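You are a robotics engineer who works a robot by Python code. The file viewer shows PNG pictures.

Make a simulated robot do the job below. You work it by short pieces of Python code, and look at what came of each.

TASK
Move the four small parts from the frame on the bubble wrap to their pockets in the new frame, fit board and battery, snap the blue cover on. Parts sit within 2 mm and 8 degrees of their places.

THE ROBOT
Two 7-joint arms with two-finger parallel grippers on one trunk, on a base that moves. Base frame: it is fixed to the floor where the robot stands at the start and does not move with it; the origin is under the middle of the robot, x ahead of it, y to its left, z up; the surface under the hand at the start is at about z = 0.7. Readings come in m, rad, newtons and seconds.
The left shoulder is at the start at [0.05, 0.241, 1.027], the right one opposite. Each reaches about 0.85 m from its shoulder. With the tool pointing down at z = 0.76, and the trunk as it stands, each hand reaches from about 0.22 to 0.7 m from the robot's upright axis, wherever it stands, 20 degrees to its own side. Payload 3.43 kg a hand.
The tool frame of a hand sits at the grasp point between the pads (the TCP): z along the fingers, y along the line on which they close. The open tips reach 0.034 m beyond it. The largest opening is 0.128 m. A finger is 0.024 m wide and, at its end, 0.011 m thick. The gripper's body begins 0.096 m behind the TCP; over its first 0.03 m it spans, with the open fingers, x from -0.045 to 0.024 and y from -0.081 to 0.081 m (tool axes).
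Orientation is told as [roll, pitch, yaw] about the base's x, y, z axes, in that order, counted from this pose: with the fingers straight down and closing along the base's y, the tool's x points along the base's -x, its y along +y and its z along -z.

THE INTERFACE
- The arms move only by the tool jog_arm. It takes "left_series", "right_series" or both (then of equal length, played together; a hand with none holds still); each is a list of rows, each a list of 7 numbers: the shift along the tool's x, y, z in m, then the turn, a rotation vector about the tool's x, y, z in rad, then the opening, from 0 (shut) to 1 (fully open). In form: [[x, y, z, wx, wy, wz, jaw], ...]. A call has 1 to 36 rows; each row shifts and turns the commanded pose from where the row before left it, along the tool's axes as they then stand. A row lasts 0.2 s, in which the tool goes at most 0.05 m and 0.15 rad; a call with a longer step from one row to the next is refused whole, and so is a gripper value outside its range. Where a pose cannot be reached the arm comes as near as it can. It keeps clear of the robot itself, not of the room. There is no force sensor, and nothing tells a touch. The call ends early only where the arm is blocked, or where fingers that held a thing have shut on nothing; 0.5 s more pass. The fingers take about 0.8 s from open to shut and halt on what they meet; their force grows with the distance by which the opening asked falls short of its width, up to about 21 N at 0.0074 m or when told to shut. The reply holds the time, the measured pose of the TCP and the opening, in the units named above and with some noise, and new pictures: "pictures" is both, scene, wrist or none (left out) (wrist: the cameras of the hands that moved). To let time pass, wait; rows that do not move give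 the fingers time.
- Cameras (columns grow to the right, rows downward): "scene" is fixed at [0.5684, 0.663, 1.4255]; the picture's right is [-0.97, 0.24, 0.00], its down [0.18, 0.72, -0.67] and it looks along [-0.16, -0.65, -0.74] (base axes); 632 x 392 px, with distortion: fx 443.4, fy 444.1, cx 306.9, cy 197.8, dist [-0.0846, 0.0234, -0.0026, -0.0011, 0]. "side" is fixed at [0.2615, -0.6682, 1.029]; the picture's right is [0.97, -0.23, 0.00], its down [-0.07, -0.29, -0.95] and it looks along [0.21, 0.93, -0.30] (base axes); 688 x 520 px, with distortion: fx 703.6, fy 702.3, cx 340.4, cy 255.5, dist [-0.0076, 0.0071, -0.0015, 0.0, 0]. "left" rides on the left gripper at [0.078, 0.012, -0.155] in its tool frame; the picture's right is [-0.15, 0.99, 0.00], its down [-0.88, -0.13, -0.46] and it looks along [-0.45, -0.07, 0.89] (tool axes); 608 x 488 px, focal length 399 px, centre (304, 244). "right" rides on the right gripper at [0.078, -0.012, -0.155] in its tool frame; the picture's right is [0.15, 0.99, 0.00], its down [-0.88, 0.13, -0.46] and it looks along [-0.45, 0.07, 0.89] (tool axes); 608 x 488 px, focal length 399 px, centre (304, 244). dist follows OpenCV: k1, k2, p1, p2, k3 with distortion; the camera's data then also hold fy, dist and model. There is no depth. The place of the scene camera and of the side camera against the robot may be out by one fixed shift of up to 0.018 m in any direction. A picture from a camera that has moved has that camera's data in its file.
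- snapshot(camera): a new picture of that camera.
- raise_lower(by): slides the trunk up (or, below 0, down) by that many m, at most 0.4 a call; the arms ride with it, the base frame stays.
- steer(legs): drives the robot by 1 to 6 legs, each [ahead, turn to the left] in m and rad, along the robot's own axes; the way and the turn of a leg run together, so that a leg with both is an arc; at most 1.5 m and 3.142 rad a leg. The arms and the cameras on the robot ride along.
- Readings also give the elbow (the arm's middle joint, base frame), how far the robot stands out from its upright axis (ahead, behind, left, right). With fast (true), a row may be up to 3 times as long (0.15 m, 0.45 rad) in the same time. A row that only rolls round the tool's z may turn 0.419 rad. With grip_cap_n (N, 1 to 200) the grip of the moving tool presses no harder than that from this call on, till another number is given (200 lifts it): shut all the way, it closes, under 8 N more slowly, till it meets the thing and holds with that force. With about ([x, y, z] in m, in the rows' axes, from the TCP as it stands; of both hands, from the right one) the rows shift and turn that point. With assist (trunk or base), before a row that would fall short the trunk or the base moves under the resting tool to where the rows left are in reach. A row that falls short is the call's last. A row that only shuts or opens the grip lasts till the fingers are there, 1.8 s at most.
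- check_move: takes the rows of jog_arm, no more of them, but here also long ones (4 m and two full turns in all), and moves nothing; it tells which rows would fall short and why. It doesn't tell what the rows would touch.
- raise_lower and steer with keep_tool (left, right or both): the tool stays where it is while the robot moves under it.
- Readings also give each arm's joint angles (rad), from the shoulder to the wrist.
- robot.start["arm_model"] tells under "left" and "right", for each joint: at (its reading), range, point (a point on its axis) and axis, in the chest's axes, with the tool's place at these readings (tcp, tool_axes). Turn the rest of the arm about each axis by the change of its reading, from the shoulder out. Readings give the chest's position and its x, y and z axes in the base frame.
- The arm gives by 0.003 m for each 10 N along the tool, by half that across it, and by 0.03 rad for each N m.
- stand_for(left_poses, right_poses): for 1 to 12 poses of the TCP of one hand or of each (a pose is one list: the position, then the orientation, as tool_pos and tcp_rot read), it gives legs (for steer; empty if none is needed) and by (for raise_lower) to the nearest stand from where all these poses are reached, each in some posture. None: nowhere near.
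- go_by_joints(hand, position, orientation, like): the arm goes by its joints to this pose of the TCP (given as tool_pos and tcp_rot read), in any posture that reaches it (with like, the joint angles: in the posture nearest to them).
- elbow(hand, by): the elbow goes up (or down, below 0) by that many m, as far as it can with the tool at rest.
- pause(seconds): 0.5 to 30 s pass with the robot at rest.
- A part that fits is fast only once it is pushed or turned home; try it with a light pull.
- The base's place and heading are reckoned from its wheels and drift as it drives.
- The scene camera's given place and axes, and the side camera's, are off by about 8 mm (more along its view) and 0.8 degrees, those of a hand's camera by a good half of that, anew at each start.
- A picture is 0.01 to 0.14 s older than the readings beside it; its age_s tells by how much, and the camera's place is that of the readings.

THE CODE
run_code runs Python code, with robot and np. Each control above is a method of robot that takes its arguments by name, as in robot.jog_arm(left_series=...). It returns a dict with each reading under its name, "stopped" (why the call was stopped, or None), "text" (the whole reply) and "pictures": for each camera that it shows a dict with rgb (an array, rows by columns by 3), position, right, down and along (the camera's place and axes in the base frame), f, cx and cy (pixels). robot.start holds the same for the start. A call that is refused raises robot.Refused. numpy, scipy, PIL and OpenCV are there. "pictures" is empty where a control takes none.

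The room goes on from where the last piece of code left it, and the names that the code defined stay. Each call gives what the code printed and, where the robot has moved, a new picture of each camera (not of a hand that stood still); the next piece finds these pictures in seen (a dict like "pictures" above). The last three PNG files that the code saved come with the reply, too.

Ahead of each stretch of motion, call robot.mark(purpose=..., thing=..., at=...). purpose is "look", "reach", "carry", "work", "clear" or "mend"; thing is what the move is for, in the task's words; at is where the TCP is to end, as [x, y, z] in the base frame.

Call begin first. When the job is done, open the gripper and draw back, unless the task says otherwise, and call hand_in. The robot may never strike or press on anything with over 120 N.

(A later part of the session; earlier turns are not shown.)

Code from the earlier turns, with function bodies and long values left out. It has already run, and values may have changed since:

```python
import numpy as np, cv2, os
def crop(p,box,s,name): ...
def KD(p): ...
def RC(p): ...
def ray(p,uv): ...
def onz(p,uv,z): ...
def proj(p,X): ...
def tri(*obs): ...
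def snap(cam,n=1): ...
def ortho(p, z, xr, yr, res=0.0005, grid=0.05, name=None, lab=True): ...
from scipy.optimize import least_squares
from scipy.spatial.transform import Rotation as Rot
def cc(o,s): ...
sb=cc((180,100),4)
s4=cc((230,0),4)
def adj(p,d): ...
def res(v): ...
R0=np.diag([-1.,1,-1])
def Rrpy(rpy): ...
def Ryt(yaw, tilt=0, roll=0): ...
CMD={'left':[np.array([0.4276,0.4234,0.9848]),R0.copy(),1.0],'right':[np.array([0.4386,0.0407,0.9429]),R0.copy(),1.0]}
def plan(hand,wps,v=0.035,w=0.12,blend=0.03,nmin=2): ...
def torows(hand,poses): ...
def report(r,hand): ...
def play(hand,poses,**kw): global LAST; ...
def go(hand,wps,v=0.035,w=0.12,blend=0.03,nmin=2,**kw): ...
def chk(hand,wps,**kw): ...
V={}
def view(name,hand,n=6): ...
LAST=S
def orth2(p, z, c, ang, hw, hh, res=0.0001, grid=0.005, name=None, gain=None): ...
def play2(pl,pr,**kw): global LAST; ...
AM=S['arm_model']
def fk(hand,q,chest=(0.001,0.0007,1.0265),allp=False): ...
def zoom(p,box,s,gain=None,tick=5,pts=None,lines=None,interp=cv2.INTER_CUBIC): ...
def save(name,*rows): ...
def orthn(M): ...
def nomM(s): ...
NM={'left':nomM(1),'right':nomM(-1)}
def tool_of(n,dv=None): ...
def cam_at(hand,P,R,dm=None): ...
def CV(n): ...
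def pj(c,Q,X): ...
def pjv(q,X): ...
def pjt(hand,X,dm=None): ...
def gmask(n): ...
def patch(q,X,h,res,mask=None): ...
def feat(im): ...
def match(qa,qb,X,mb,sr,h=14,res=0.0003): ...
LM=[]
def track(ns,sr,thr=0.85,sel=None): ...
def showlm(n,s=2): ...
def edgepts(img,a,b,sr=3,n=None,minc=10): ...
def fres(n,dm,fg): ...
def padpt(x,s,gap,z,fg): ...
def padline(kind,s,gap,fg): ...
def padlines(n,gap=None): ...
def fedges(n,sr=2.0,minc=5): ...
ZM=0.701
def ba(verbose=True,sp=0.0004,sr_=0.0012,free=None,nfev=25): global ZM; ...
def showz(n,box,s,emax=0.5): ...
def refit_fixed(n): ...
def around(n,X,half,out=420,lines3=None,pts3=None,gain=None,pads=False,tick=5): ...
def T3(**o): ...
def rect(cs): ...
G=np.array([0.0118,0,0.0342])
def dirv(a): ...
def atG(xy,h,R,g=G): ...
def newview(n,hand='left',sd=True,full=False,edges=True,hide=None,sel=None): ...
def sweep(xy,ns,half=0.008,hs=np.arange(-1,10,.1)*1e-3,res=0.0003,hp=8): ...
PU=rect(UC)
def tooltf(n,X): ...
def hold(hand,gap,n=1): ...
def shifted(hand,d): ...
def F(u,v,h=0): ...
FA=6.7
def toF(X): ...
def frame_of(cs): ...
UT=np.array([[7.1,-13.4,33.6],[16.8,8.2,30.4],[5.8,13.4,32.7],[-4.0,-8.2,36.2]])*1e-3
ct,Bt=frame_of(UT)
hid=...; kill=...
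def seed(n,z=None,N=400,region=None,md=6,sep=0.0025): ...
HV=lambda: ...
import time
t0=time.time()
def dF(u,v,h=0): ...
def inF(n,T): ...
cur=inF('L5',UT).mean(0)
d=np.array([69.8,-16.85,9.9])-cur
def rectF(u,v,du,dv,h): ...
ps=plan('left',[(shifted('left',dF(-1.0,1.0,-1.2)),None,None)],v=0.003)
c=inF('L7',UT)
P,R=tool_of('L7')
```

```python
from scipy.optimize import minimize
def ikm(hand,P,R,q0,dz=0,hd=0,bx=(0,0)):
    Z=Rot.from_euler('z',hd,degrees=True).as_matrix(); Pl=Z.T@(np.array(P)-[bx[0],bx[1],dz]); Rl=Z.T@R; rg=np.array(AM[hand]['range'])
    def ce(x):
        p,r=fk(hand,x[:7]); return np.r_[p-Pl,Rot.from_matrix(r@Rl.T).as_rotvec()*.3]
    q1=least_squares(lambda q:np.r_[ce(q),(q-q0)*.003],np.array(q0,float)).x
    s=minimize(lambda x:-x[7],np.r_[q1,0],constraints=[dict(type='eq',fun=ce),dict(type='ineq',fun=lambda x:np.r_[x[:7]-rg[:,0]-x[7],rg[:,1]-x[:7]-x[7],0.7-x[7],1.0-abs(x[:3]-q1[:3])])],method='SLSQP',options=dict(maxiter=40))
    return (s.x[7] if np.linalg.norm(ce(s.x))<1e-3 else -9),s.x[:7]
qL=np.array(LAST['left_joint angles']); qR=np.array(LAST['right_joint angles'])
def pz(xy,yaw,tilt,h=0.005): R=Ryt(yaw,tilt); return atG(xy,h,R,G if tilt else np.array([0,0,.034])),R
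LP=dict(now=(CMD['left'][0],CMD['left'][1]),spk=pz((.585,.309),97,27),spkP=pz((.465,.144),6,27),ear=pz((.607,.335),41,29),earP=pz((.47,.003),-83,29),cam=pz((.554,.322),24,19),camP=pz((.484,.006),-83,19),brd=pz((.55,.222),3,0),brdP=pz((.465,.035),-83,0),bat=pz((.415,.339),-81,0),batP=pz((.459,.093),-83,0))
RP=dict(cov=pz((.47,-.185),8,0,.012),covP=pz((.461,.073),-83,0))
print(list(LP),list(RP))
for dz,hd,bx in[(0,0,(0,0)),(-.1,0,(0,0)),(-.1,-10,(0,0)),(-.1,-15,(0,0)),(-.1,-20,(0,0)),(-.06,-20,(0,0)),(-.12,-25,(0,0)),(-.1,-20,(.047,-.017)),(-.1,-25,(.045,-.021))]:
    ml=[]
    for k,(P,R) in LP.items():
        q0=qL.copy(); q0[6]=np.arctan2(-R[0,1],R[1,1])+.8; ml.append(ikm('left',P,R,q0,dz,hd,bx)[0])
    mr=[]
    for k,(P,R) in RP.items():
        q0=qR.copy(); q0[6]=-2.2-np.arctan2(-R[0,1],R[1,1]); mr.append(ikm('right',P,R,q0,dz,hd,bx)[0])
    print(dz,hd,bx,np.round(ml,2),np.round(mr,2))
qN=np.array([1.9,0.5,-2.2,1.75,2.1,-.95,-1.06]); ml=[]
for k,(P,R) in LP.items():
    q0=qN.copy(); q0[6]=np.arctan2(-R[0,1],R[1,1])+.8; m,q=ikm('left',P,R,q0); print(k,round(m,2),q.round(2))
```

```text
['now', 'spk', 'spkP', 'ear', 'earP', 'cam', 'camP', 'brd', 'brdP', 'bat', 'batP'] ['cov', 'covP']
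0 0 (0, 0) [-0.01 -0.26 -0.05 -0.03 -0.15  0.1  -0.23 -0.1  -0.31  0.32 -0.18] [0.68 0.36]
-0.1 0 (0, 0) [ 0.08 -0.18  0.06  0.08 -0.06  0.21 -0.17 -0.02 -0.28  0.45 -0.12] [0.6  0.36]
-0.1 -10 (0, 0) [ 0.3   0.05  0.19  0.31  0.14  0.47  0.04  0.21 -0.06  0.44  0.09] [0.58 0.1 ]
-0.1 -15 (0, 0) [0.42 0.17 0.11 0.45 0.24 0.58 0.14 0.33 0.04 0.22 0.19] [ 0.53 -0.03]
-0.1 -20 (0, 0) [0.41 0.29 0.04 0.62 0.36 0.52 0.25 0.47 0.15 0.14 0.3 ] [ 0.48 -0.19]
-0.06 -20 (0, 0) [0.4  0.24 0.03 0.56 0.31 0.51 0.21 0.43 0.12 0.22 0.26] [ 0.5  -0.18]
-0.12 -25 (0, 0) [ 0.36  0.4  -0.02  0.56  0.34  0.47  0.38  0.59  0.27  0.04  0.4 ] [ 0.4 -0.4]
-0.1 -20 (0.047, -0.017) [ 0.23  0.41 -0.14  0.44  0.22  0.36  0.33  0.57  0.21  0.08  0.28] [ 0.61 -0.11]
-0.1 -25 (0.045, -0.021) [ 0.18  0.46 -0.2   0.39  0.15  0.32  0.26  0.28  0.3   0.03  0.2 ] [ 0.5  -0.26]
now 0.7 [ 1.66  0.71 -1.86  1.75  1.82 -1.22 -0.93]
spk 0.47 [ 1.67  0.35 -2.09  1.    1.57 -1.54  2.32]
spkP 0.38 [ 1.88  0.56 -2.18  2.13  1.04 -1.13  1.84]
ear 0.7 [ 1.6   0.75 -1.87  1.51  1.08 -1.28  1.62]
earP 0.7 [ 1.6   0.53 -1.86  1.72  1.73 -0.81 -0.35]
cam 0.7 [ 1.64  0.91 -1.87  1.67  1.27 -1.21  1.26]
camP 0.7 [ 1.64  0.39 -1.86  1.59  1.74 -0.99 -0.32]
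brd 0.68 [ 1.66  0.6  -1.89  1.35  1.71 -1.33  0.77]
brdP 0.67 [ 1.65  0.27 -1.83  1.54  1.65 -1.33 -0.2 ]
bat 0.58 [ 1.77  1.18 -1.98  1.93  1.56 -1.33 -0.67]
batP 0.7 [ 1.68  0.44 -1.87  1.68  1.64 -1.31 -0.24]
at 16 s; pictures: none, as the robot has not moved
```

```python
def ikn(hand,P,R,q0,dz=0):
    def ce(x):
        p,r=fk(hand,x); return np.r_[p+[0,0,dz]-P,Rot.from_matrix(r@R.T).as_rotvec()*.3,(x-q0)*.002]
    return least_squares(ce,np.array(q0,float)).x
def segd(X,a,b):
    a=np.array(a);b=np.array(b); t=np.clip((X-a)@(b-a)/((b-a)@(b-a)),0,1); return np.linalg.norm(X-a-t[:,None]*(b-a),axis=1)
def boxd(X,lo,hi): return np.linalg.norm(np.maximum(np.maximum(np.array(lo)-X,X-np.array(hi)),0),axis=1)
OBST=dict(bulb=lambda X:segd(X,(.595,.333,1.008),(.595,.333,1.05))-.042,socket=lambda X:segd(X,(.595,.333,1.05),(.595,.333,1.2))-.022,
 beam=lambda X:boxd(X,(.49,.30,1.17),(.8,.37,1.26)),fan=lambda X:np.linalg.norm(X-[.40,.467,.79],axis=1)-.06,boxes=lambda X:boxd(X,(.655,.315,.7),(.8,.52,.89)),
 post=lambda X:boxd(X,(.70,.22,.7),(.8,.32,1.3)),bottle=lambda X:segd(X,(.683,.303,.7),(.683,.303,.755))-.014)
def body(hand,q,dz=0):
    (P,R),pts=fk(hand,q,allp=True); B=[]
    for t in np.linspace(0,1,5): B+=[(pts[1][0]*(1-t)+pts[3][0]*t,.06),(pts[3][0]*(1-t)+pts[5][0]*t,.055-.012*t)]
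    for s in(-1,1): B.append((pts[5][0]+s*.022*pts[5][1],.04))
    for x,y,z,r in[(0,0,-.17,.04),(0,0,-.145,.036),(.085,.012,-.168,.024),(-.032,0,-.125,.026)]+[(0,y,z,.027) for y in(-.06,-.03,0,.03,.06) for z in(-.112,-.13)]+[(0,y,z,.014) for y in(-.02,.02) for z in(-.07,-.03,0,.022)]:
        B.append((P+R@[x,y,z],r))
    return np.array([b[0] for b in B])+[0,0,dz],np.array([b[1] for b in B])
def clear(hand,qs,dz=0):
    Bs=[body(hand,q,dz) for q in qs]; X=np.vstack([b[0] for b in Bs]); r=np.concatenate([b[1] for b in Bs])
    return {k:round(float((f(X)-r).min()),3) for k,f in OBST.items()}
for A_,B_ in[(([0.40,0.22,0.82],Ryt(-70,12)),([0.47,0.30,0.82],Ryt(10,18))),(([0.36,0.22,0.86],Ryt(-70,5)),([0.42,0.28,0.86],Ryt(10,15))),(([0.43,0.17,0.80],Ryt(-100,12)),([0.50,0.30,0.80],Ryt(20,20)))]:
    q0=qL.copy(); q0[6]+=.5; qa=ikn('left',np.array(A_[0]),A_[1],q0+[.15,-.1,0,0,0,0,0]); qb=ikn('left',np.array(B_[0]),B_[1],np.array([1.75,0.9,-1.95,1.8,1.4,-1.2,1.0]))
    print(qa.round(2),qb.round(2))
    qs=[qa+(qb-qa)*t for t in np.linspace(0,1,9)]
    for q in qs:
        (P,R),pts=fk('left',q,allp=True); print('   tcp',P.round(3),'z',R[:,2].round(2),'wrist',pts[5][0].round(3),'elbow',pts[3][0].round(3))
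    print(clear('left',[qa+(qb-qa)*t for t in np.linspace(0,1,30)]))
print(robot.check_move(left_series=[[0,0,-0.001,0,0,0,0]])['text'])
import inspect; print([m for m in dir(robot) if not m.startswith('_')])
```

```text
[-0.77  2.23  0.69  2.12  1.95 -0.99 -0.32] [ 1.9   1.11 -1.9   2.05  1.4  -1.34  1.13]
   tcp [0.4  0.22 0.82] z [ 0.07 -0.2  -0.98] wrist [0.383 0.266 1.051] elbow [0.201 0.48  1.158]
   tcp [0.412 0.317 0.841] z [ 0.18 -0.1  -0.98] wrist [0.369 0.342 1.071] elbow [0.136 0.508 1.163]
   tcp [0.404 0.38  0.844] z [ 0.24 -0.08 -0.97] wrist [0.346 0.4   1.072] elbow [0.083 0.53  1.139]
   tcp [0.395 0.405 0.83 ] z [ 0.27 -0.12 -0.95] wrist [0.331 0.434 1.055] elbow [0.054 0.544 1.097]
   tcp [0.397 0.393 0.808] z [ 0.28 -0.19 -0.94] wrist [0.332 0.437 1.03 ] elbow [0.055 0.551 1.051]
   tcp [0.411 0.359 0.792] z [ 0.26 -0.23 -0.94] wrist [0.349 0.414 1.013] elbow [0.081 0.551 1.018]
   tcp [0.429 0.32  0.789] z [ 0.25 -0.22 -0.94] wrist [0.371 0.373 1.011] elbow [0.123 0.543 1.008]
   tcp [0.449 0.296 0.797] z [ 0.25 -0.13 -0.96] wrist [0.389 0.327 1.024] elbow [0.167 0.53  1.026]
   tcp [0.47 0.3  0.82] z [ 0.3   0.05 -0.95] wrist [0.398 0.287 1.044] elbow [0.199 0.511 1.07 ]
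{'bulb': 0.082, 'socket': 0.121, 'beam': 0.101, 'fan': -0.027, 'boxes': 0.164, 'post': 0.206, 'bottle': 0.181}
[-0.62  2.27  0.72  2.21  2.03 -1.14 -0.22] [ 2.    1.14 -1.84  2.19  1.54 -1.48  1.21]
   tcp [0.36 0.22 0.86] z [ 0.03 -0.08 -1.  ] wrist [0.353 0.239 1.095] elbow [0.185 0.471 1.187]
   tcp [0.371 0.302 0.88 ] z [ 0.13 -0.04 -0.99] wrist [0.341 0.311 1.114] elbow [0.118 0.501 1.184]
   tcp [0.366 0.355 0.884] z [ 0.19 -0.06 -0.98] wrist [0.321 0.369 1.115] elbow [0.067 0.525 1.153]
   tcp [0.36  0.374 0.871] z [ 0.22 -0.12 -0.97] wrist [0.308 0.403 1.1  ] elbow [0.041 0.542 1.107]
   tcp [0.364 0.362 0.854] z [ 0.23 -0.2  -0.95] wrist [0.31  0.41  1.078] elbow [0.045 0.551 1.061]
   tcp [0.376 0.331 0.841] z [ 0.22 -0.25 -0.94] wrist [0.325 0.391 1.064] elbow [0.073 0.552 1.028]
   tcp [0.39  0.297 0.838] z [ 0.2  -0.24 -0.95] wrist [0.343 0.354 1.062] elbow [0.116 0.546 1.019]
   tcp [0.404 0.276 0.844] z [ 0.21 -0.14 -0.97] wrist [0.356 0.309 1.072] elbow [0.158 0.533 1.038]
   tcp [0.42 0.28 0.86] z [ 0.25  0.04 -0.97] wrist [0.36  0.269 1.088] elbow [0.187 0.515 1.083]
{'bulb': 0.117, 'socket': 0.145, 'beam': 0.097, 'fan': 0.025, 'boxes': 0.218, 'post': 0.255, 'bottle': 0.243}
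[-1.01  2.42  0.86  1.9   2.06 -1.02 -0.87] [ 1.84  1.01 -1.92  1.95  1.32 -1.31  1.33]
   tcp [0.43 0.17 0.8 ] z [-0.04 -0.2  -0.98] wrist [0.438 0.218 1.031] elbow [0.264 0.435 1.145]
   tcp [0.455 0.316 0.837] z [ 0.13 -0.05 -0.99] wrist [0.425 0.327 1.071] elbow [0.187 0.478 1.176]
   tcp [0.436 0.422 0.853] z [ 0.2   0.02 -0.98] wrist [0.388 0.418 1.085] elbow [0.114 0.513 1.165]
   tcp [0.407 0.471 0.833] z [ 0.23 -0.01 -0.97] wrist [0.353 0.475 1.063] elbow [0.065 0.537 1.122]
   tcp [0.399 0.463 0.795] z [ 0.24 -0.1  -0.97] wrist [0.343 0.487 1.023] elbow [0.053 0.55  1.065]
   tcp [0.415 0.415 0.763] z [ 0.23 -0.18 -0.96] wrist [0.362 0.457 0.989] elbow [0.078 0.551 1.017]
   tcp [0.442 0.354 0.754] z [ 0.21 -0.19 -0.96] wrist [0.392 0.398 0.98 ] elbow [0.128 0.541 0.998]
   tcp [0.47  0.308 0.766] z [ 0.23 -0.09 -0.97] wrist [0.415 0.329 0.995] elbow [0.185 0.522 1.015]
   tcp [0.5 0.3 0.8] z [ 0.32  0.12 -0.94] wrist [0.424 0.272 1.022] elbow [0.227 0.494 1.069]
{'bulb': 0.037, 'socket': 0.08, 'beam': 0.07, 'fan': -0.062, 'boxes': 0.13, 'post': 0.17, 'bottle': 0.144}
every row is in reach
['Refused', 'start']
at 16 s; pictures: scene, side
```

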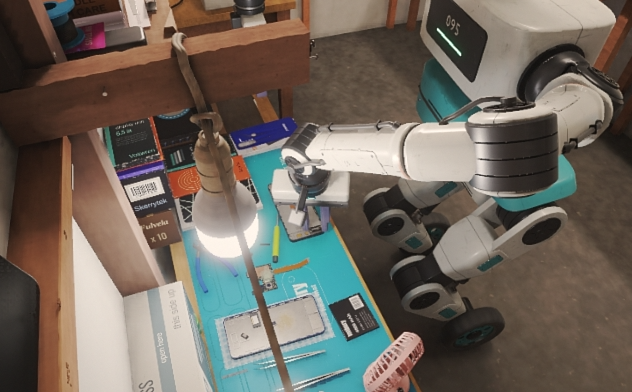

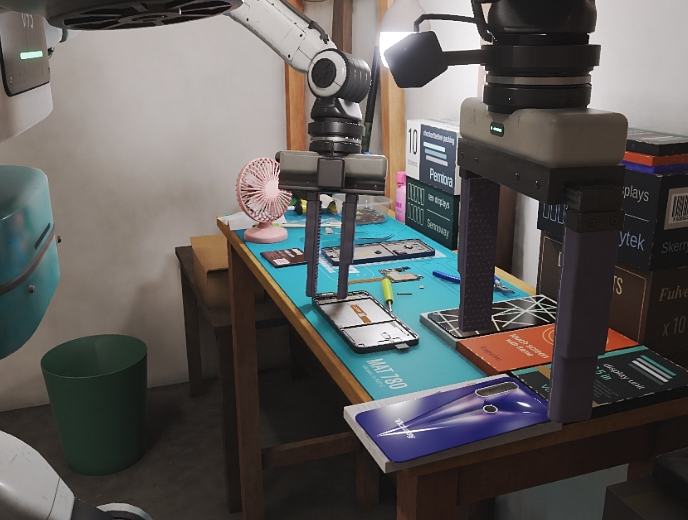

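```python
robot.mark(purpose='carry',thing='small part (port board) to its pocket in the new frame',at=CMD['left'][0].tolist())
LAST=robot.raise_lower(by=-0.03,keep_tool='both'); print(LAST['text']); report(LAST,'left')
newview('L8',hide=hid(UT),edges=False); view('Si8','side',6)
c=inF('L8',UT); print(c,c.mean(0))
P,R=tool_of('L8')
save('a.png',[around('L8',P+R@ct,0.025,700,lines3=[rectF(69.8,-16.85,14,25,c[:,2].mean())]),around('Si8',P+R@ct,0.025,700,lines3=[P+UT[[0,1,2,3,0]]@R.T])])
```

```text
time: 16.9
left_tool_pos: [0.4352, 0.1423, 0.7471]
left_tcp_rot: [-0.043, -0.236, -1.887]
left_finger_gap: 0.0267
left_joint angles: [-1.107, 2.545, 0.873, 1.773, 2.152, -1.012, -1.058]
left_elbow: [0.2946, 0.4053, 1.1063]
right_tool_pos: [0.4781, -0.27, 0.8404]
right_tcp_rot: [0.0, 0.0, -0.001]
right_finger_gap: 0.1281
right_joint angles: [1.859, 0.883, -1.717, 1.677, -1.382, 1.628, -2.354]
right_elbow: [0.2553, -0.4682, 1.0546]
trunk travel left (down, up): [-0.168, 0.233]
robot x, y, heading: [-0.0039, 0.0009, -0.003]
stands out: [0.528, 0.28, 0.476, 0.534]
chest position: [0.0001, -0.0003, 0.9979]
chest axes: [[1.0, 0.0, 0.0], [0.0, 1.0, 0.0], [0.0, 0.0, 1.0]]
left t 16.9 stopped None pos [0.4352 0.1423 0.7471] err mm [-2.5  2.5  3.5] rot err mrad [ 1.4 -2.9 -0. ] gap 0.0267
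   q [-1.107, 2.545, 0.873, 1.773, 2.152, -1.012, -1.058] elbow [0.2946, 0.4053, 1.1063] chest [0.0001, -0.0003, 0.9979]
L8 cam in tool [ 0.0776  0.0124 -0.1547] [-0.452  -0.0672  0.8896]
L8 matched 83; 
L8 matched 90; 
median px 0.094 n 2830
   L8 [ 0.27  0.12 -1.1   0.81  0.12 -1.08] 90 0.09
G at [0.4361 0.1466 0.7094] h 8.69 actual-cmd at G [-1.22  3.11  1.77] rot [ 1.3 -1.3  0.2]
[[ 77.6  -30.11  10.96]
 [ 77.53  -6.22  10.85]
 [ 65.15  -6.33  10.97]
 [ 65.07 -30.3   10.81]] [ 71.3375 -18.24    10.8975]
at 17 s; pictures: scene, side, a.png
```

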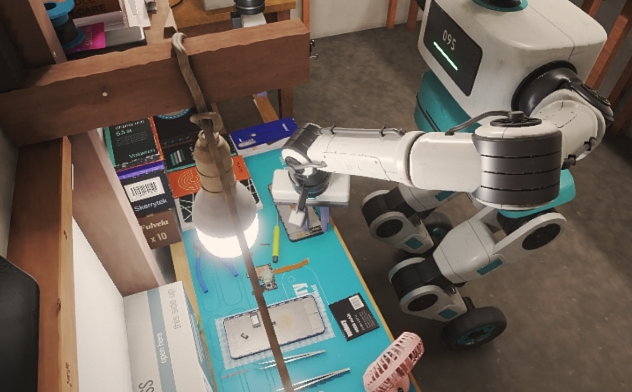

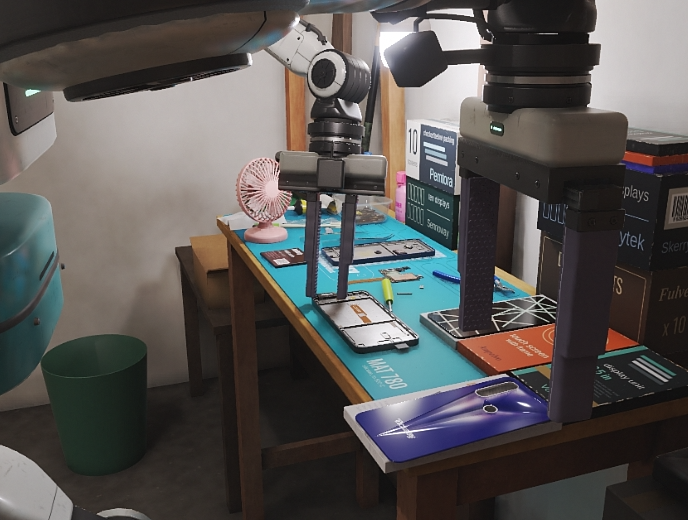

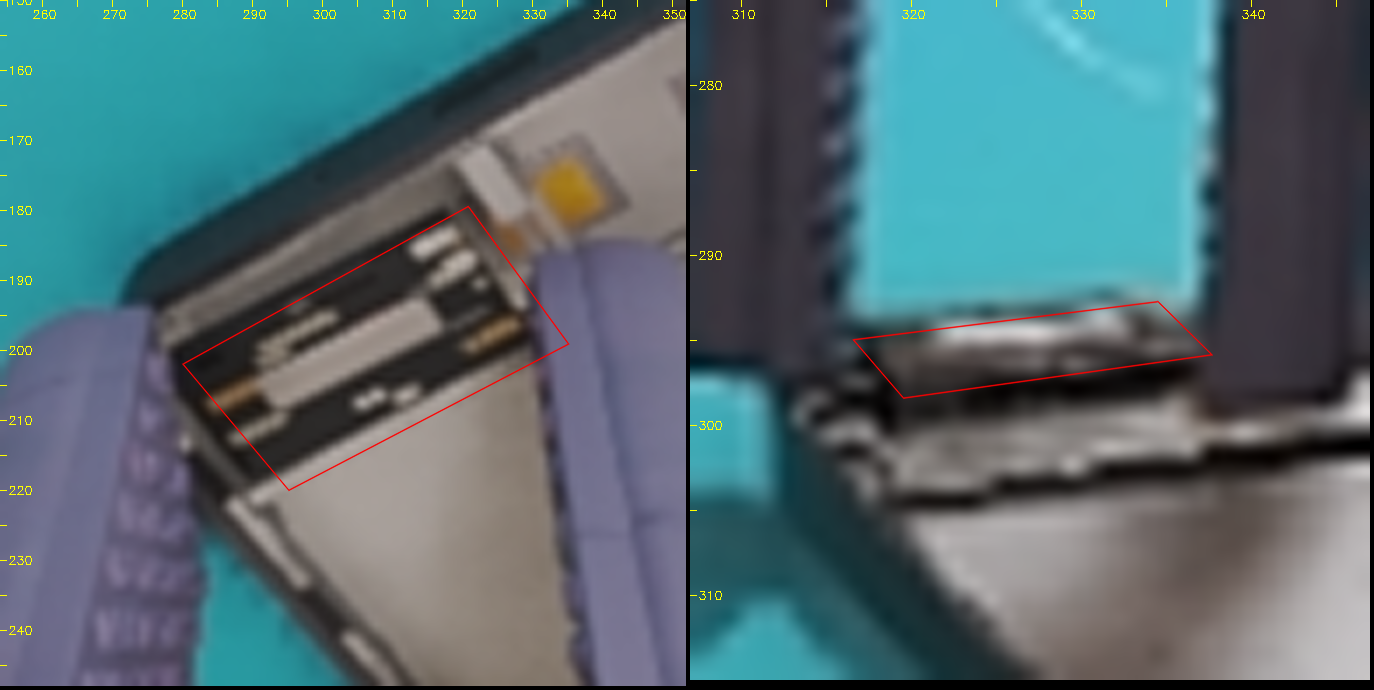

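```python
def sync(n): P,R=tool_of(n); h=V[n]['hand']; CMD[h][0]=P.copy(); CMD[h][1]=R.copy()
sync('L8')
ps=plan('left',[(shifted('left',dF(-1.35,1.4,-1.1)),None,None)],v=0.003); play('left',ps+[ps[-1]])
newview('L9',hide=hid(UT),edges=False); view('Si9','side',6)
c=inF('L9',UT); print(c,c.mean(0))
P,R=tool_of('L9')
save('a.png',[around('L9',P+R@ct,0.025,700,lines3=[rectF(69.8,-16.85,14,25,c[:,2].mean())]),around('Si9',P+R@ct,0.025,700,lines3=[P+UT[[0,1,2,3,0]]@R.T])])
```

```text
left t 17.5 stopped None pos [0.4375 0.1404 0.7467] err mm [-0.5 -1.3  2.4] rot err mrad [1.  1.2 0. ] gap 0.0267
   q [-1.112, 2.55, 0.874, 1.763, 2.155, -1.014, -1.059] elbow [0.295, 0.4033, 1.1029] chest [-0.0, -0.0003, 0.9984]
L9 cam in tool [ 0.079   0.0121 -0.1534] [-0.4508 -0.0663  0.8902]
L9 matched 85; 
L9 matched 92; 
median px 0.094 n 2922
   L9 [-0.49 -0.08  0.51  0.02  0.1   0.56] 92 0.1
G at [0.4378 0.1458 0.7089] h 8.19 actual-cmd at G [0.14 0.31 0.6 ] rot [0.4 0.2 0.5]
[[ 76.53 -28.54  10.46]
 [ 76.47  -4.64  10.35]
 [ 64.09  -4.75  10.47]
 [ 64.   -28.72  10.3 ]] [ 70.2725 -16.6625  10.395 ]
at 18 s; pictures: scene, side, a.png
```

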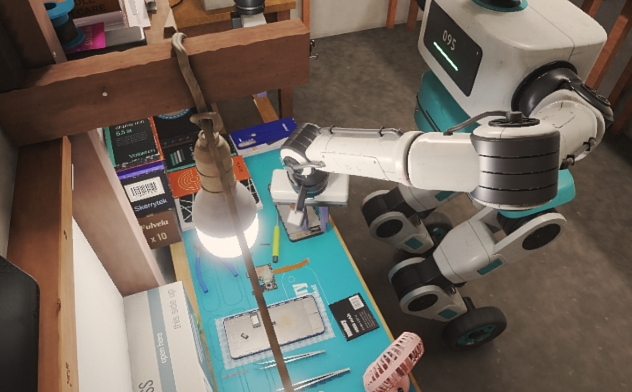

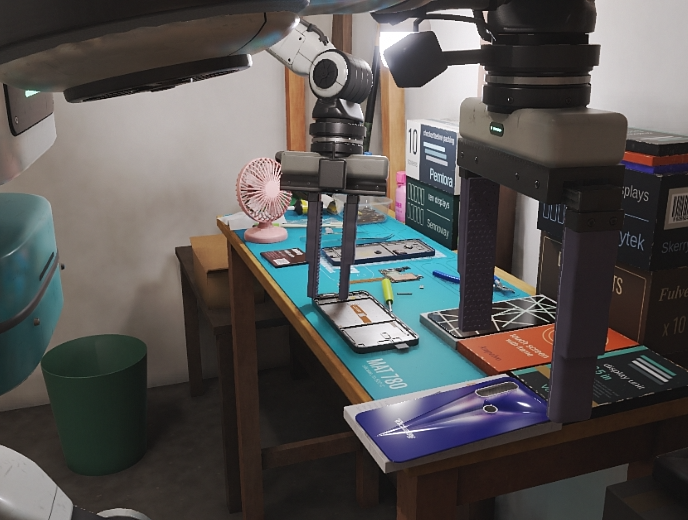

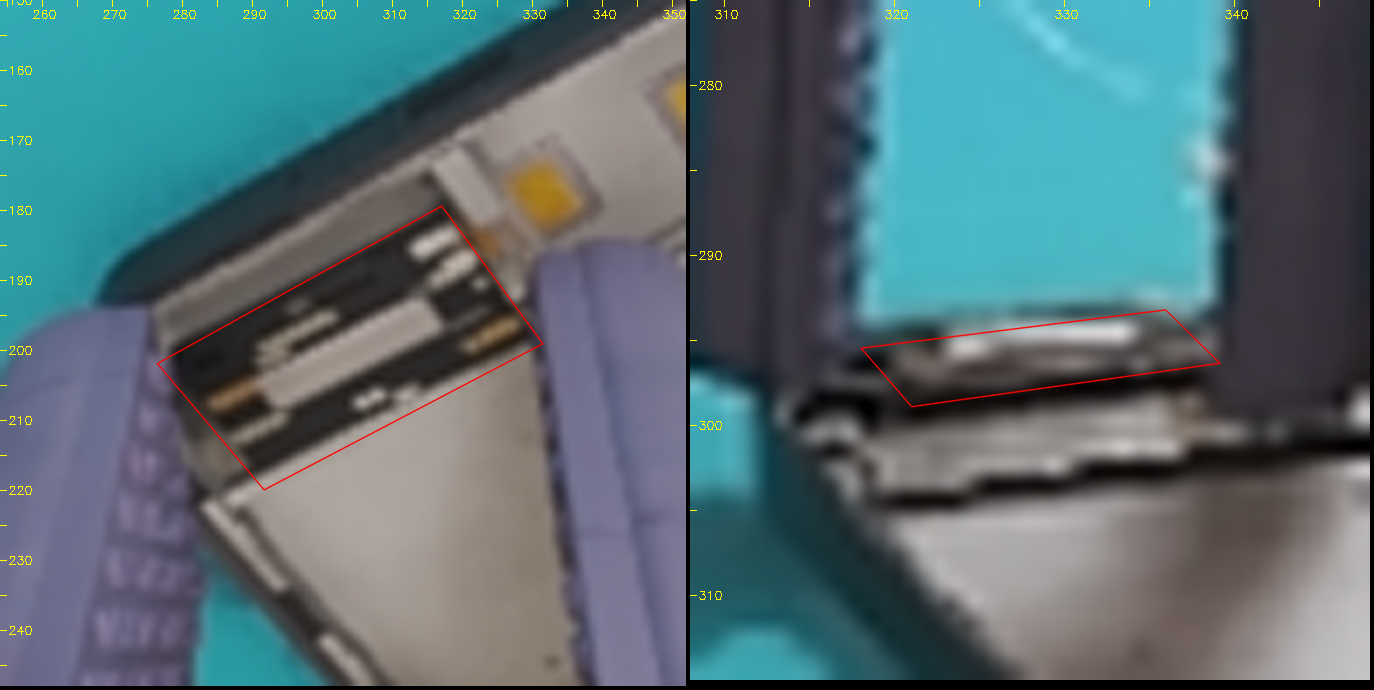

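```python
ps=plan('left',[(shifted('left',dF(-0.4,-0.1,-0.7)),None,None)],v=0.003); play('left',ps+[ps[-1]])
newview('L10',hide=hid(UT),edges=False)
c=inF('L10',UT); print(c,c.mean(0)); e=c.mean(0)[:2]-[69.85,-16.85]
if abs(e).max()<0.35:
    robot.mark(purpose='clear',thing='small part (port board)',at=CMD['left'][0].tolist())
    play('left',hold('left',0.034))
    newview('L11',hide=hid(UT,14)); view('Si11','side',6)
    save('a.png',[around('L11',F(70,-17,5),0.025,700,lines3=[rectF(69.8,-16.85,13,24,3.9)]),around('Si11',F(70,-17,5),0.025,700,lines3=[rectF(69.8,-16.85,13,24,3.9)])],[around('L11',F(70,-17,5),0.025,700),around('Si11',F(70,-17,5),0.025,700)])
```

```text
left t 18.2 stopped None pos [0.4375 0.1403 0.7465] err mm [-0.5 -1.   2.9] rot err mrad [1.  1.2 0. ] gap 0.0267
   q [-1.112, 2.552, 0.874, 1.763, 2.155, -1.014, -1.059] elbow [0.295, 0.4033, 1.1029] chest [-0.0, -0.0003, 0.9984]
L10 cam in tool [ 0.0789  0.0122 -0.1535] [-0.4506 -0.0666  0.8902]
L10 matched 84; 
L10 matched 90; 
median px 0.095 n 3012
   L10 [-0.33 -0.32  0.48 -0.11  0.56  0.5 ] 90 0.1
G at [0.4379 0.1454 0.7087] h 8.04 actual-cmd at G [0.29 0.34 1.15] rot [0.7 0.9 0.5]
[[ 76.15 -28.48  10.32]
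 [ 76.09  -4.59  10.2 ]
 [ 63.71  -4.69  10.31]
 [ 63.62 -28.67  10.16]] [ 69.8925 -16.6075  10.2475]
left t 18.8 stopped None pos [0.4377 0.1402 0.7464] err mm [-0.3 -1.1  2.8] rot err mrad [2.9 0.6 0.1] gap 0.0337
   q [-1.112, 2.552, 0.874, 1.761, 2.155, -1.014, -1.059] elbow [0.295, 0.4033, 1.1029] chest [-0.0, -0.0003, 0.9984]
L11 cam in tool [ 0.0792  0.0122 -0.1533] [-0.452  -0.067   0.8895]
L11 matched 86; 
L11 matched 91; 
median px 0.095 n 3105
   L11 [-0.34 -0.4   0.43 -0.29  0.17  0.43] 91 0.1
G at [0.4381 0.1453 0.7086] h 7.85 actual-cmd at G [0.44 0.25 0.96] rot [1.  0.9 0.3]
at 19 s; pictures: scene, left, side, a.png
```

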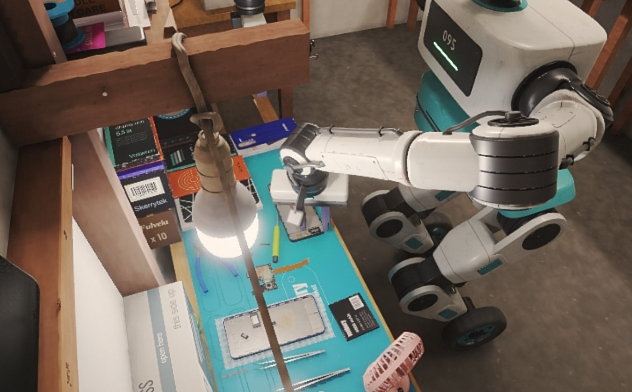

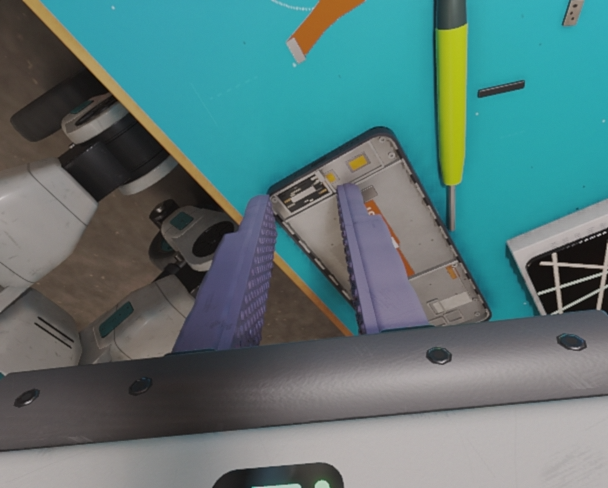

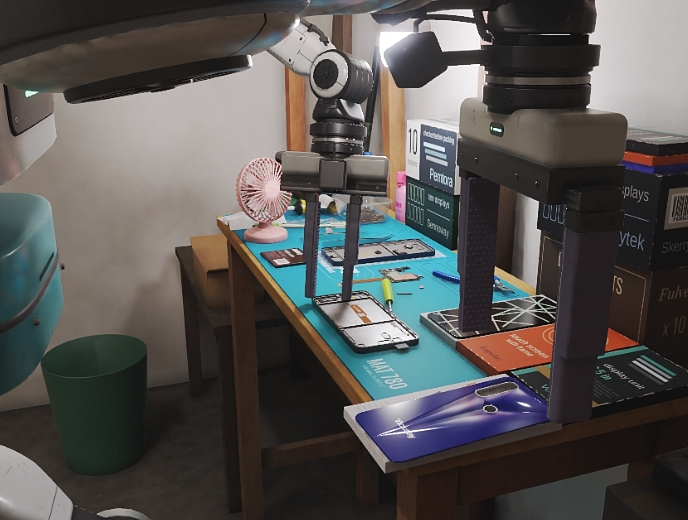

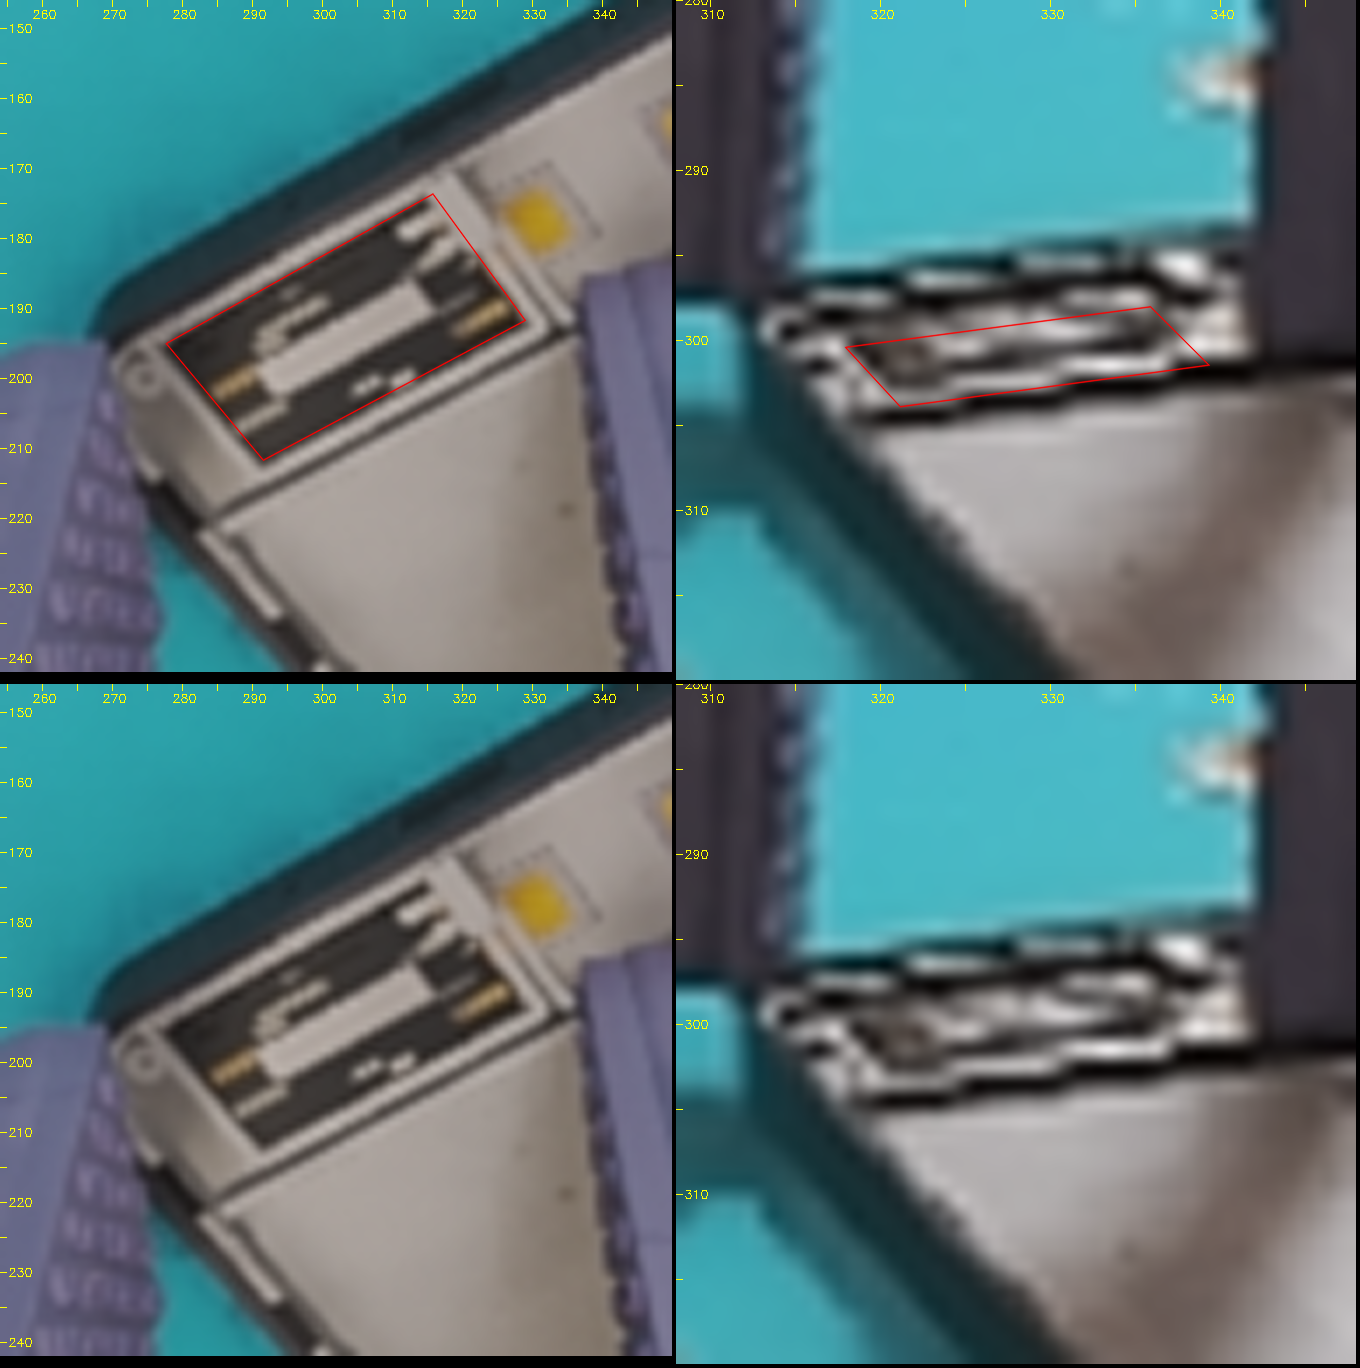

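```python
DZ=-0.0285
kill(F(69.8,-16.85),0.018)
qL=np.array(LAST['left_joint angles'])
for A_,B_ in[(([0.40,0.20,0.89],Ryt(-75,8)),([0.44,0.27,0.88],Ryt(20,18))),(([0.38,0.20,0.89],Ryt(-70,8)),([0.43,0.26,0.88],Ryt(25,20))),(([0.38,0.19,0.88],Ryt(-70,10)),([0.43,0.23,0.86],Ryt(25,20)))]:
    qa=ikn('left',np.array(A_[0]),A_[1],qL+[.3,-.15,0,0,0,0,.5],DZ); qb=ikn('left',np.array(B_[0]),B_[1],np.array([1.9,0.8,-1.9,1.9,1.4,-1.3,1.3]),DZ)
    print(qa.round(2),qb.round(2))
    for t in np.linspace(0,1,7):
        (P,R),pts=fk('left',qa+(qb-qa)*t,(0,0,0.998),allp=True); print('   tcp',P.round(3),'wrist',pts[5][0].round(3),'cam',(P+R@[.085,.012,-.168]).round(3))
    print(clear('left',[qa+(qb-qa)*t for t in np.linspace(0,1,30)],DZ))
for tl in(24,28,31):
    R=Ryt(41,tl); q=ikn('left',atG((.606,.334),.015,R),R,np.array([1.6,.75,-1.87,1.51,1.08,-1.28,1.62]),DZ); print(tl,q.round(2),clear('left',[q],DZ))
q=CV('Si0'); s=CV('Sc0'); print(tri((s,sb(181,450)),(q,s4(703,128))),tri((s,sb(181,450)),(q,((379.5+431)/2,32))))
```

```text
[-0.62  2.35  0.83  2.    2.2  -1.23 -0.42] [ 2.11  1.02 -1.82  2.1   1.6  -1.56  1.4 ]
   tcp [0.399 0.199 0.89 ] wrist [0.39  0.231 1.124] cam [0.383 0.306 1.045]
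   tcp [0.401 0.332 0.918] wrist [0.357 0.35  1.149] cam [0.314 0.409 1.067]
   tcp [0.38  0.394 0.902] wrist [0.321 0.43  1.128] cam [0.261 0.449 1.038]
   tcp [0.381 0.381 0.867] wrist [0.321 0.445 1.086] cam [0.256 0.43  0.999]
   tcp [0.401 0.324 0.848] wrist [0.351 0.399 1.066] cam [0.281 0.371 0.986]
   tcp [0.42  0.273 0.853] wrist [0.373 0.319 1.079] cam [0.303 0.296 0.998]
   tcp [0.439 0.269 0.88 ] wrist [0.37  0.244 1.104] cam [0.31  0.235 1.014]
{'bulb': 0.082, 'socket': 0.105, 'beam': 0.059, 'fan': 0.014, 'boxes': 0.197, 'post': 0.219, 'bottle': 0.229}
[-0.56  2.32  0.8   2.09  2.2  -1.22 -0.3 ] [ 2.12  0.99 -1.83  2.16  1.58 -1.58  1.57]
   tcp [0.379 0.199 0.89 ] wrist [0.368 0.23  1.124] cam [0.354 0.304 1.045]
   tcp [0.384 0.319 0.913] wrist [0.339 0.342 1.144] cam [0.292 0.394 1.06 ]
   tcp [0.37  0.372 0.897] wrist [0.311 0.413 1.122] cam [0.249 0.424 1.032]
   tcp [0.375 0.355 0.865] wrist [0.316 0.422 1.084] cam [0.25  0.402 0.999]
   tcp [0.392 0.3   0.85 ] wrist [0.343 0.374 1.068] cam [0.274 0.342 0.99 ]
   tcp [0.409 0.255 0.854] wrist [0.361 0.296 1.081] cam [0.292 0.269 1.001]
   tcp [0.429 0.259 0.88 ] wrist [0.356 0.225 1.102] cam [0.299 0.212 1.009]
{'bulb': 0.105, 'socket': 0.127, 'beam': 0.079, 'fan': 0.033, 'boxes': 0.207, 'post': 0.241, 'bottle': 0.238}
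[-0.58  2.32  0.8   2.11  2.18 -1.16 -0.28] [ 2.08  0.89 -1.85  2.17  1.55 -1.54  1.68]
   tcp [0.379 0.189 0.88 ] wrist [0.365 0.228 1.112] cam [0.352 0.299 1.031]
   tcp [0.388 0.31  0.901] wrist [0.339 0.341 1.13 ] cam [0.292 0.389 1.044]
   tcp [0.376 0.359 0.883] wrist [0.314 0.409 1.105] cam [0.253 0.415 1.014]
   tcp [0.381 0.333 0.851] wrist [0.322 0.411 1.066] cam [0.256 0.385 0.982]
   tcp [0.396 0.269 0.836] wrist [0.351 0.353 1.051] cam [0.28  0.317 0.976]
   tcp [0.409 0.221 0.838] wrist [0.365 0.268 1.065] cam [0.294 0.239 0.987]
   tcp [0.429 0.229 0.86 ] wrist [0.356 0.195 1.082] cam [0.299 0.182 0.989]
{'bulb': 0.106, 'socket': 0.13, 'beam': 0.084, 'fan': 0.038, 'boxes': 0.218, 'post': 0.241, 'bottle': 0.239}
24 [ 1.66  0.76 -1.81  1.46  1.23 -1.35  1.48] {'bulb': -0.005, 'socket': 0.04, 'beam': 0.146, 'fan': 0.101, 'boxes': 0.017, 'post': 0.063, 'bottle': 0.035}
28 [ 1.67  0.76 -1.84  1.52  1.15 -1.35  1.56] {'bulb': 0.014, 'socket': 0.057, 'beam': 0.152, 'fan': 0.099, 'boxes': 0.018, 'post': 0.063, 'bottle': 0.035}
31 [ 1.67  0.77 -1.85  1.57  1.09 -1.35  1.62] {'bulb': 0.028, 'socket': 0.071, 'beam': 0.158, 'fan': 0.098, 'boxes': 0.019, 'post': 0.064, 'bottle': 0.036}
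(array([0.5937, 0.3334, 1.0282]), [[0.1, 0.0], [-0.0, 0.0]]) (array([0.5934, 0.3336, 1.0284]), [[0.3, 0.1], [0.2, -0.1]])
at 19 s; pictures: none, as the robot has not moved
```

```python
robot.mark(purpose='clear',thing='small part (port board)',at=[0.38,0.19,0.885])
go('left',[(shifted('left',[0,0,0.03]),None,None),([0.38,0.19,0.885],Ryt(-70,10),0.030)],v=0.04,w=0.14)
B_=(np.array([0.43,0.23,0.865]),Ryt(25,20))
qa=np.array(LAST['left_joint angles']); qb=ikn('left',B_[0],B_[1],np.array([2.0,0.85,-1.85,2.1,1.5,-1.5,1.6]),DZ)
cl=clear('left',[qa+(qb-qa)*t for t in np.linspace(0,1,30)],DZ); print(cl)
rpy=lambda R:Rot.from_matrix(R@R0).as_euler('xyz').tolist()
if min(cl.values())>0.025:
    robot.mark(purpose='reach',thing='small part (earpiece)',at=atG((.606,.334),.005,Ryt(41,30)).tolist())
    try:
        LAST=robot.go_by_joints(hand='left',position=B_[0].tolist(),orientation=rpy(B_[1]),like=qb.tolist())
        CMD['left'][0],CMD['left'][1]=B_[0].copy(),B_[1].copy(); report(LAST,'left'); print(LAST['text'])
        newview('L12')
    except robot.Refused as e: print('refused',e)
```

```text
left t 20.9 stopped None pos [0.379  0.1893 0.8848] err mm [-1.  -0.7 -0.2] rot err mrad [-2.3 -0.8  1.7] gap 0.0308
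   q [-0.545, 2.34, 0.768, 2.1, 2.22, -1.145, -0.302] elbow [0.1779, 0.455, 1.182] chest [0.0002, -0.0003, 0.9984]
{'bulb': 0.106, 'socket': 0.129, 'beam': 0.082, 'fan': 0.04, 'boxes': 0.218, 'post': 0.241, 'bottle': 0.241}
left t 26.4 stopped None pos [0.4292 0.2295 0.8657] err mm [-0.8 -0.5  0.7] rot err mrad [-2.6  1.1 -2. ] gap 0.0308
   q [2.084, 0.895, -1.831, 2.159, 1.569, -1.55, 1.66] elbow [0.2345, 0.4684, 1.0938] chest [0.0001, -0.0003, 0.9977]
time: 26.4
left_tool_pos: [0.4292, 0.2295, 0.8657]
left_tcp_rot: [-0.002, -0.347, 0.435]
left_finger_gap: 0.0308
left_joint angles: [2.084, 0.895, -1.831, 2.159, 1.569, -1.55, 1.66]
left_elbow: [0.2345, 0.4684, 1.0938]
right_tool_pos: [0.478, -0.2699, 0.8403]
right_tcp_rot: [0.0, 0.0, -0.001]
right_finger_gap: 0.1281
right_joint angles: [1.864, 0.881, -1.723, 1.677, -1.379, 1.627, -2.354]
right_elbow: [0.2553, -0.4682, 1.0546]
trunk travel left (down, up): [-0.168, 0.233]
robot x, y, heading: [-0.0039, 0.0009, -0.003]
stands out: [0.528, 0.28, 0.536, 0.534]
chest position: [0.0001, -0.0003, 0.9977]
chest axes: [[1.0, 0.0, 0.0], [0.0, 1.0, 0.0], [0.0, 0.0, 1.0]]
L12 cam in tool [ 0.0766  0.0117 -0.1541] [-0.4498 -0.0683  0.8905]
L12 matched 308; 
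L12 matched 323; 
median px 0.105 n 3451
   L12 [ 0.07  0.05 -0.44 -0.53 -0.6   1.83] 323 0.15
G at [0.43   0.2297 0.828 ] h 127.26 actual-cmd at G [-0.57 -0.58 -0.86] rot [-4.3  0.9 -0.9]
at 26 s; pictures: scene, left, side
```

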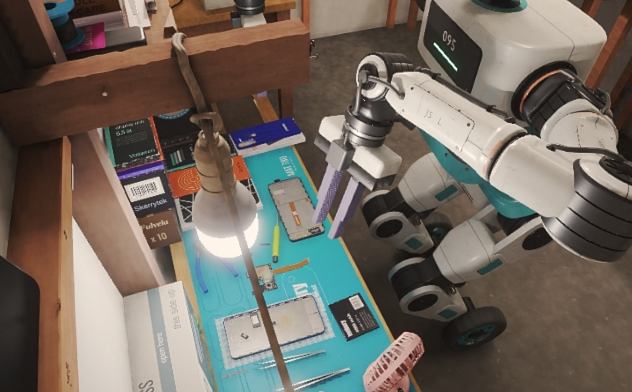

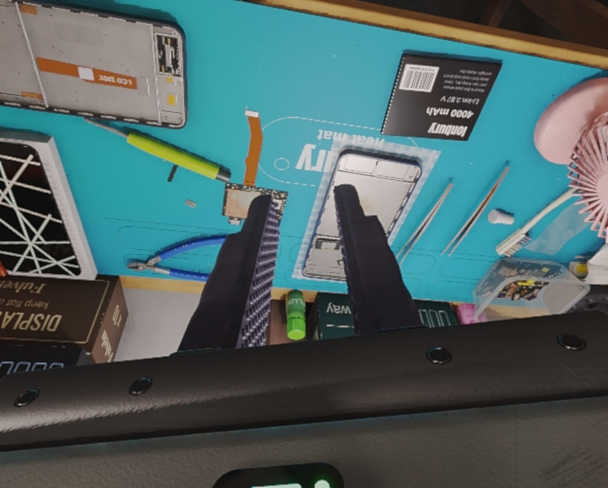

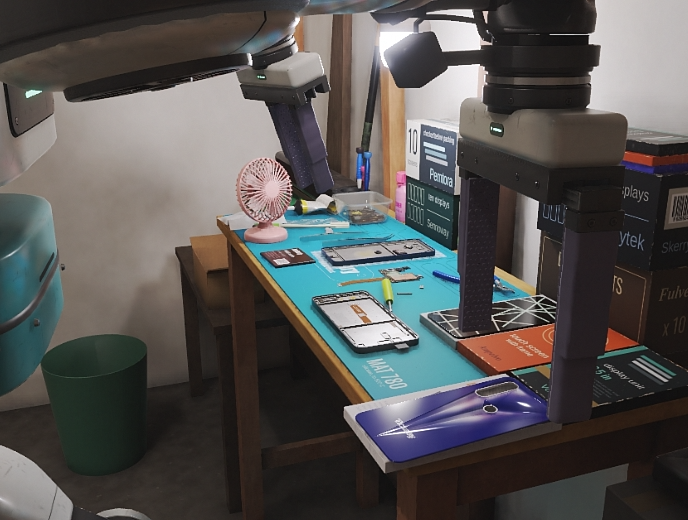

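```python
def pathclear(hand,ps):
    q=np.array(LAST[hand+'_joint angles']); qs=[]; dz=LAST['chest position'][2]-1.0265
    for P,R,_ in ps: q=ikn(hand,P,R,q,dz); qs.append(q)
    cl=clear(hand,qs,dz); print('end q',q.round(2),cl); return min(cl.values())
def sgo(hand,wps,mark,minc=0.012,**kw):
    ps=plan(hand,wps,**kw); t=robot.check_move(**{hand+'_series':torows(hand,ps)})['text']; c=pathclear(hand,ps); print(len(ps),t)
    assert 'every row' in t and c>minc
    if mark: robot.mark(purpose=mark[0],thing=mark[1],at=[float(x) for x in (mark[2] if len(mark)>2 else wps[-1][0])])
    return play(hand,ps)
PE=onz(CV('L1'),(303.6,268.5),ZM+.0066); print(PE)
Rg=Ryt(41,30); g=PE-0.0015*dirv(41)
sgo('left',[(atG((.565,.30),.035,Rg),Rg,0.024),(atG(g,.013,Rg),Rg,0.024)],('reach','small part (earpiece)',atG(g,.005,Rg)))
newview('L13',full=True); view('Si13','side',6)
save('a.png',around('L13',PE-0.012*dirv(41),0.04,1200,pads=True))
```

```text
[0.60647425 0.33468345 0.70730458]
end q [ 1.78  0.73 -2.02  1.56  1.19 -1.26  1.65] {'bulb': 0.025, 'socket': 0.068, 'beam': 0.123, 'fan': 0.097, 'boxes': 0.019, 'post': 0.064, 'bottle': 0.036}
9 every row is in reach
left t 28.5 stopped None pos [0.6    0.3274 0.7492] err mm [-0.1 -1.8 -0. ] rot err mrad [ 1.6 -0.5  0.9] gap 0.0246
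   q [1.775, 0.735, -2.014, 1.557, 1.183, -1.269, 1.646] elbow [0.2914, 0.4352, 1.0384] chest [0.0001, -0.0003, 0.9976]
L13 cam in tool [ 0.0781  0.0123 -0.154 ] [-0.4512 -0.0662  0.89  ]
L13 matched 46; 
L13 matched 57; 
median px 0.105 n 3520
left [ 1.8   0.32 -6.16  6.24  5.64 -4.37] sd [0.14 0.09 0.36 0.38 0.77 0.58]
right [ 2.04  2.96 -3.58  9.22 -4.8  -7.8 ] sd [0.16 0.16 0.39 0.57 1.02 0.78]
pad [11.82 34.47  0.41 -1.27  0.3 ] [0.07 0.38 0.03 1.21 0.66] mat 0.70082 0.39
   L6 [ 0.45  0.09 -0.78  0.26 -0.64 -0.39] 87 0.11
   L7 [ 0.33  0.1  -0.83  0.25 -0.18 -0.85] 89 0.09
   L8 [ 0.3   0.22 -0.84  0.41 -0.12 -1.14] 90 0.09
   L9 [-0.47  0.02  0.77 -0.31 -0.16  0.5 ] 92 0.09
   L10 [-0.31 -0.23  0.74 -0.34  0.14  0.46] 90 0.09
   L11 [-0.31 -0.31  0.69 -0.59 -0.05  0.39] 91 0.1
   L12 [ 0.04  0.05 -0.22 -0.03 -0.79  1.6 ] 323 0.13
   L13 [ 0.    0.18 -0.56 -0.08  0.74 -1.39] 57 0.15
G at [0.6041 0.3323 0.7113] h 10.5 actual-cmd at G [-1.27 -1.4  -2.38] rot [1.9 0.  0.5]
at 29 s; pictures: scene, left, side, a.png
```

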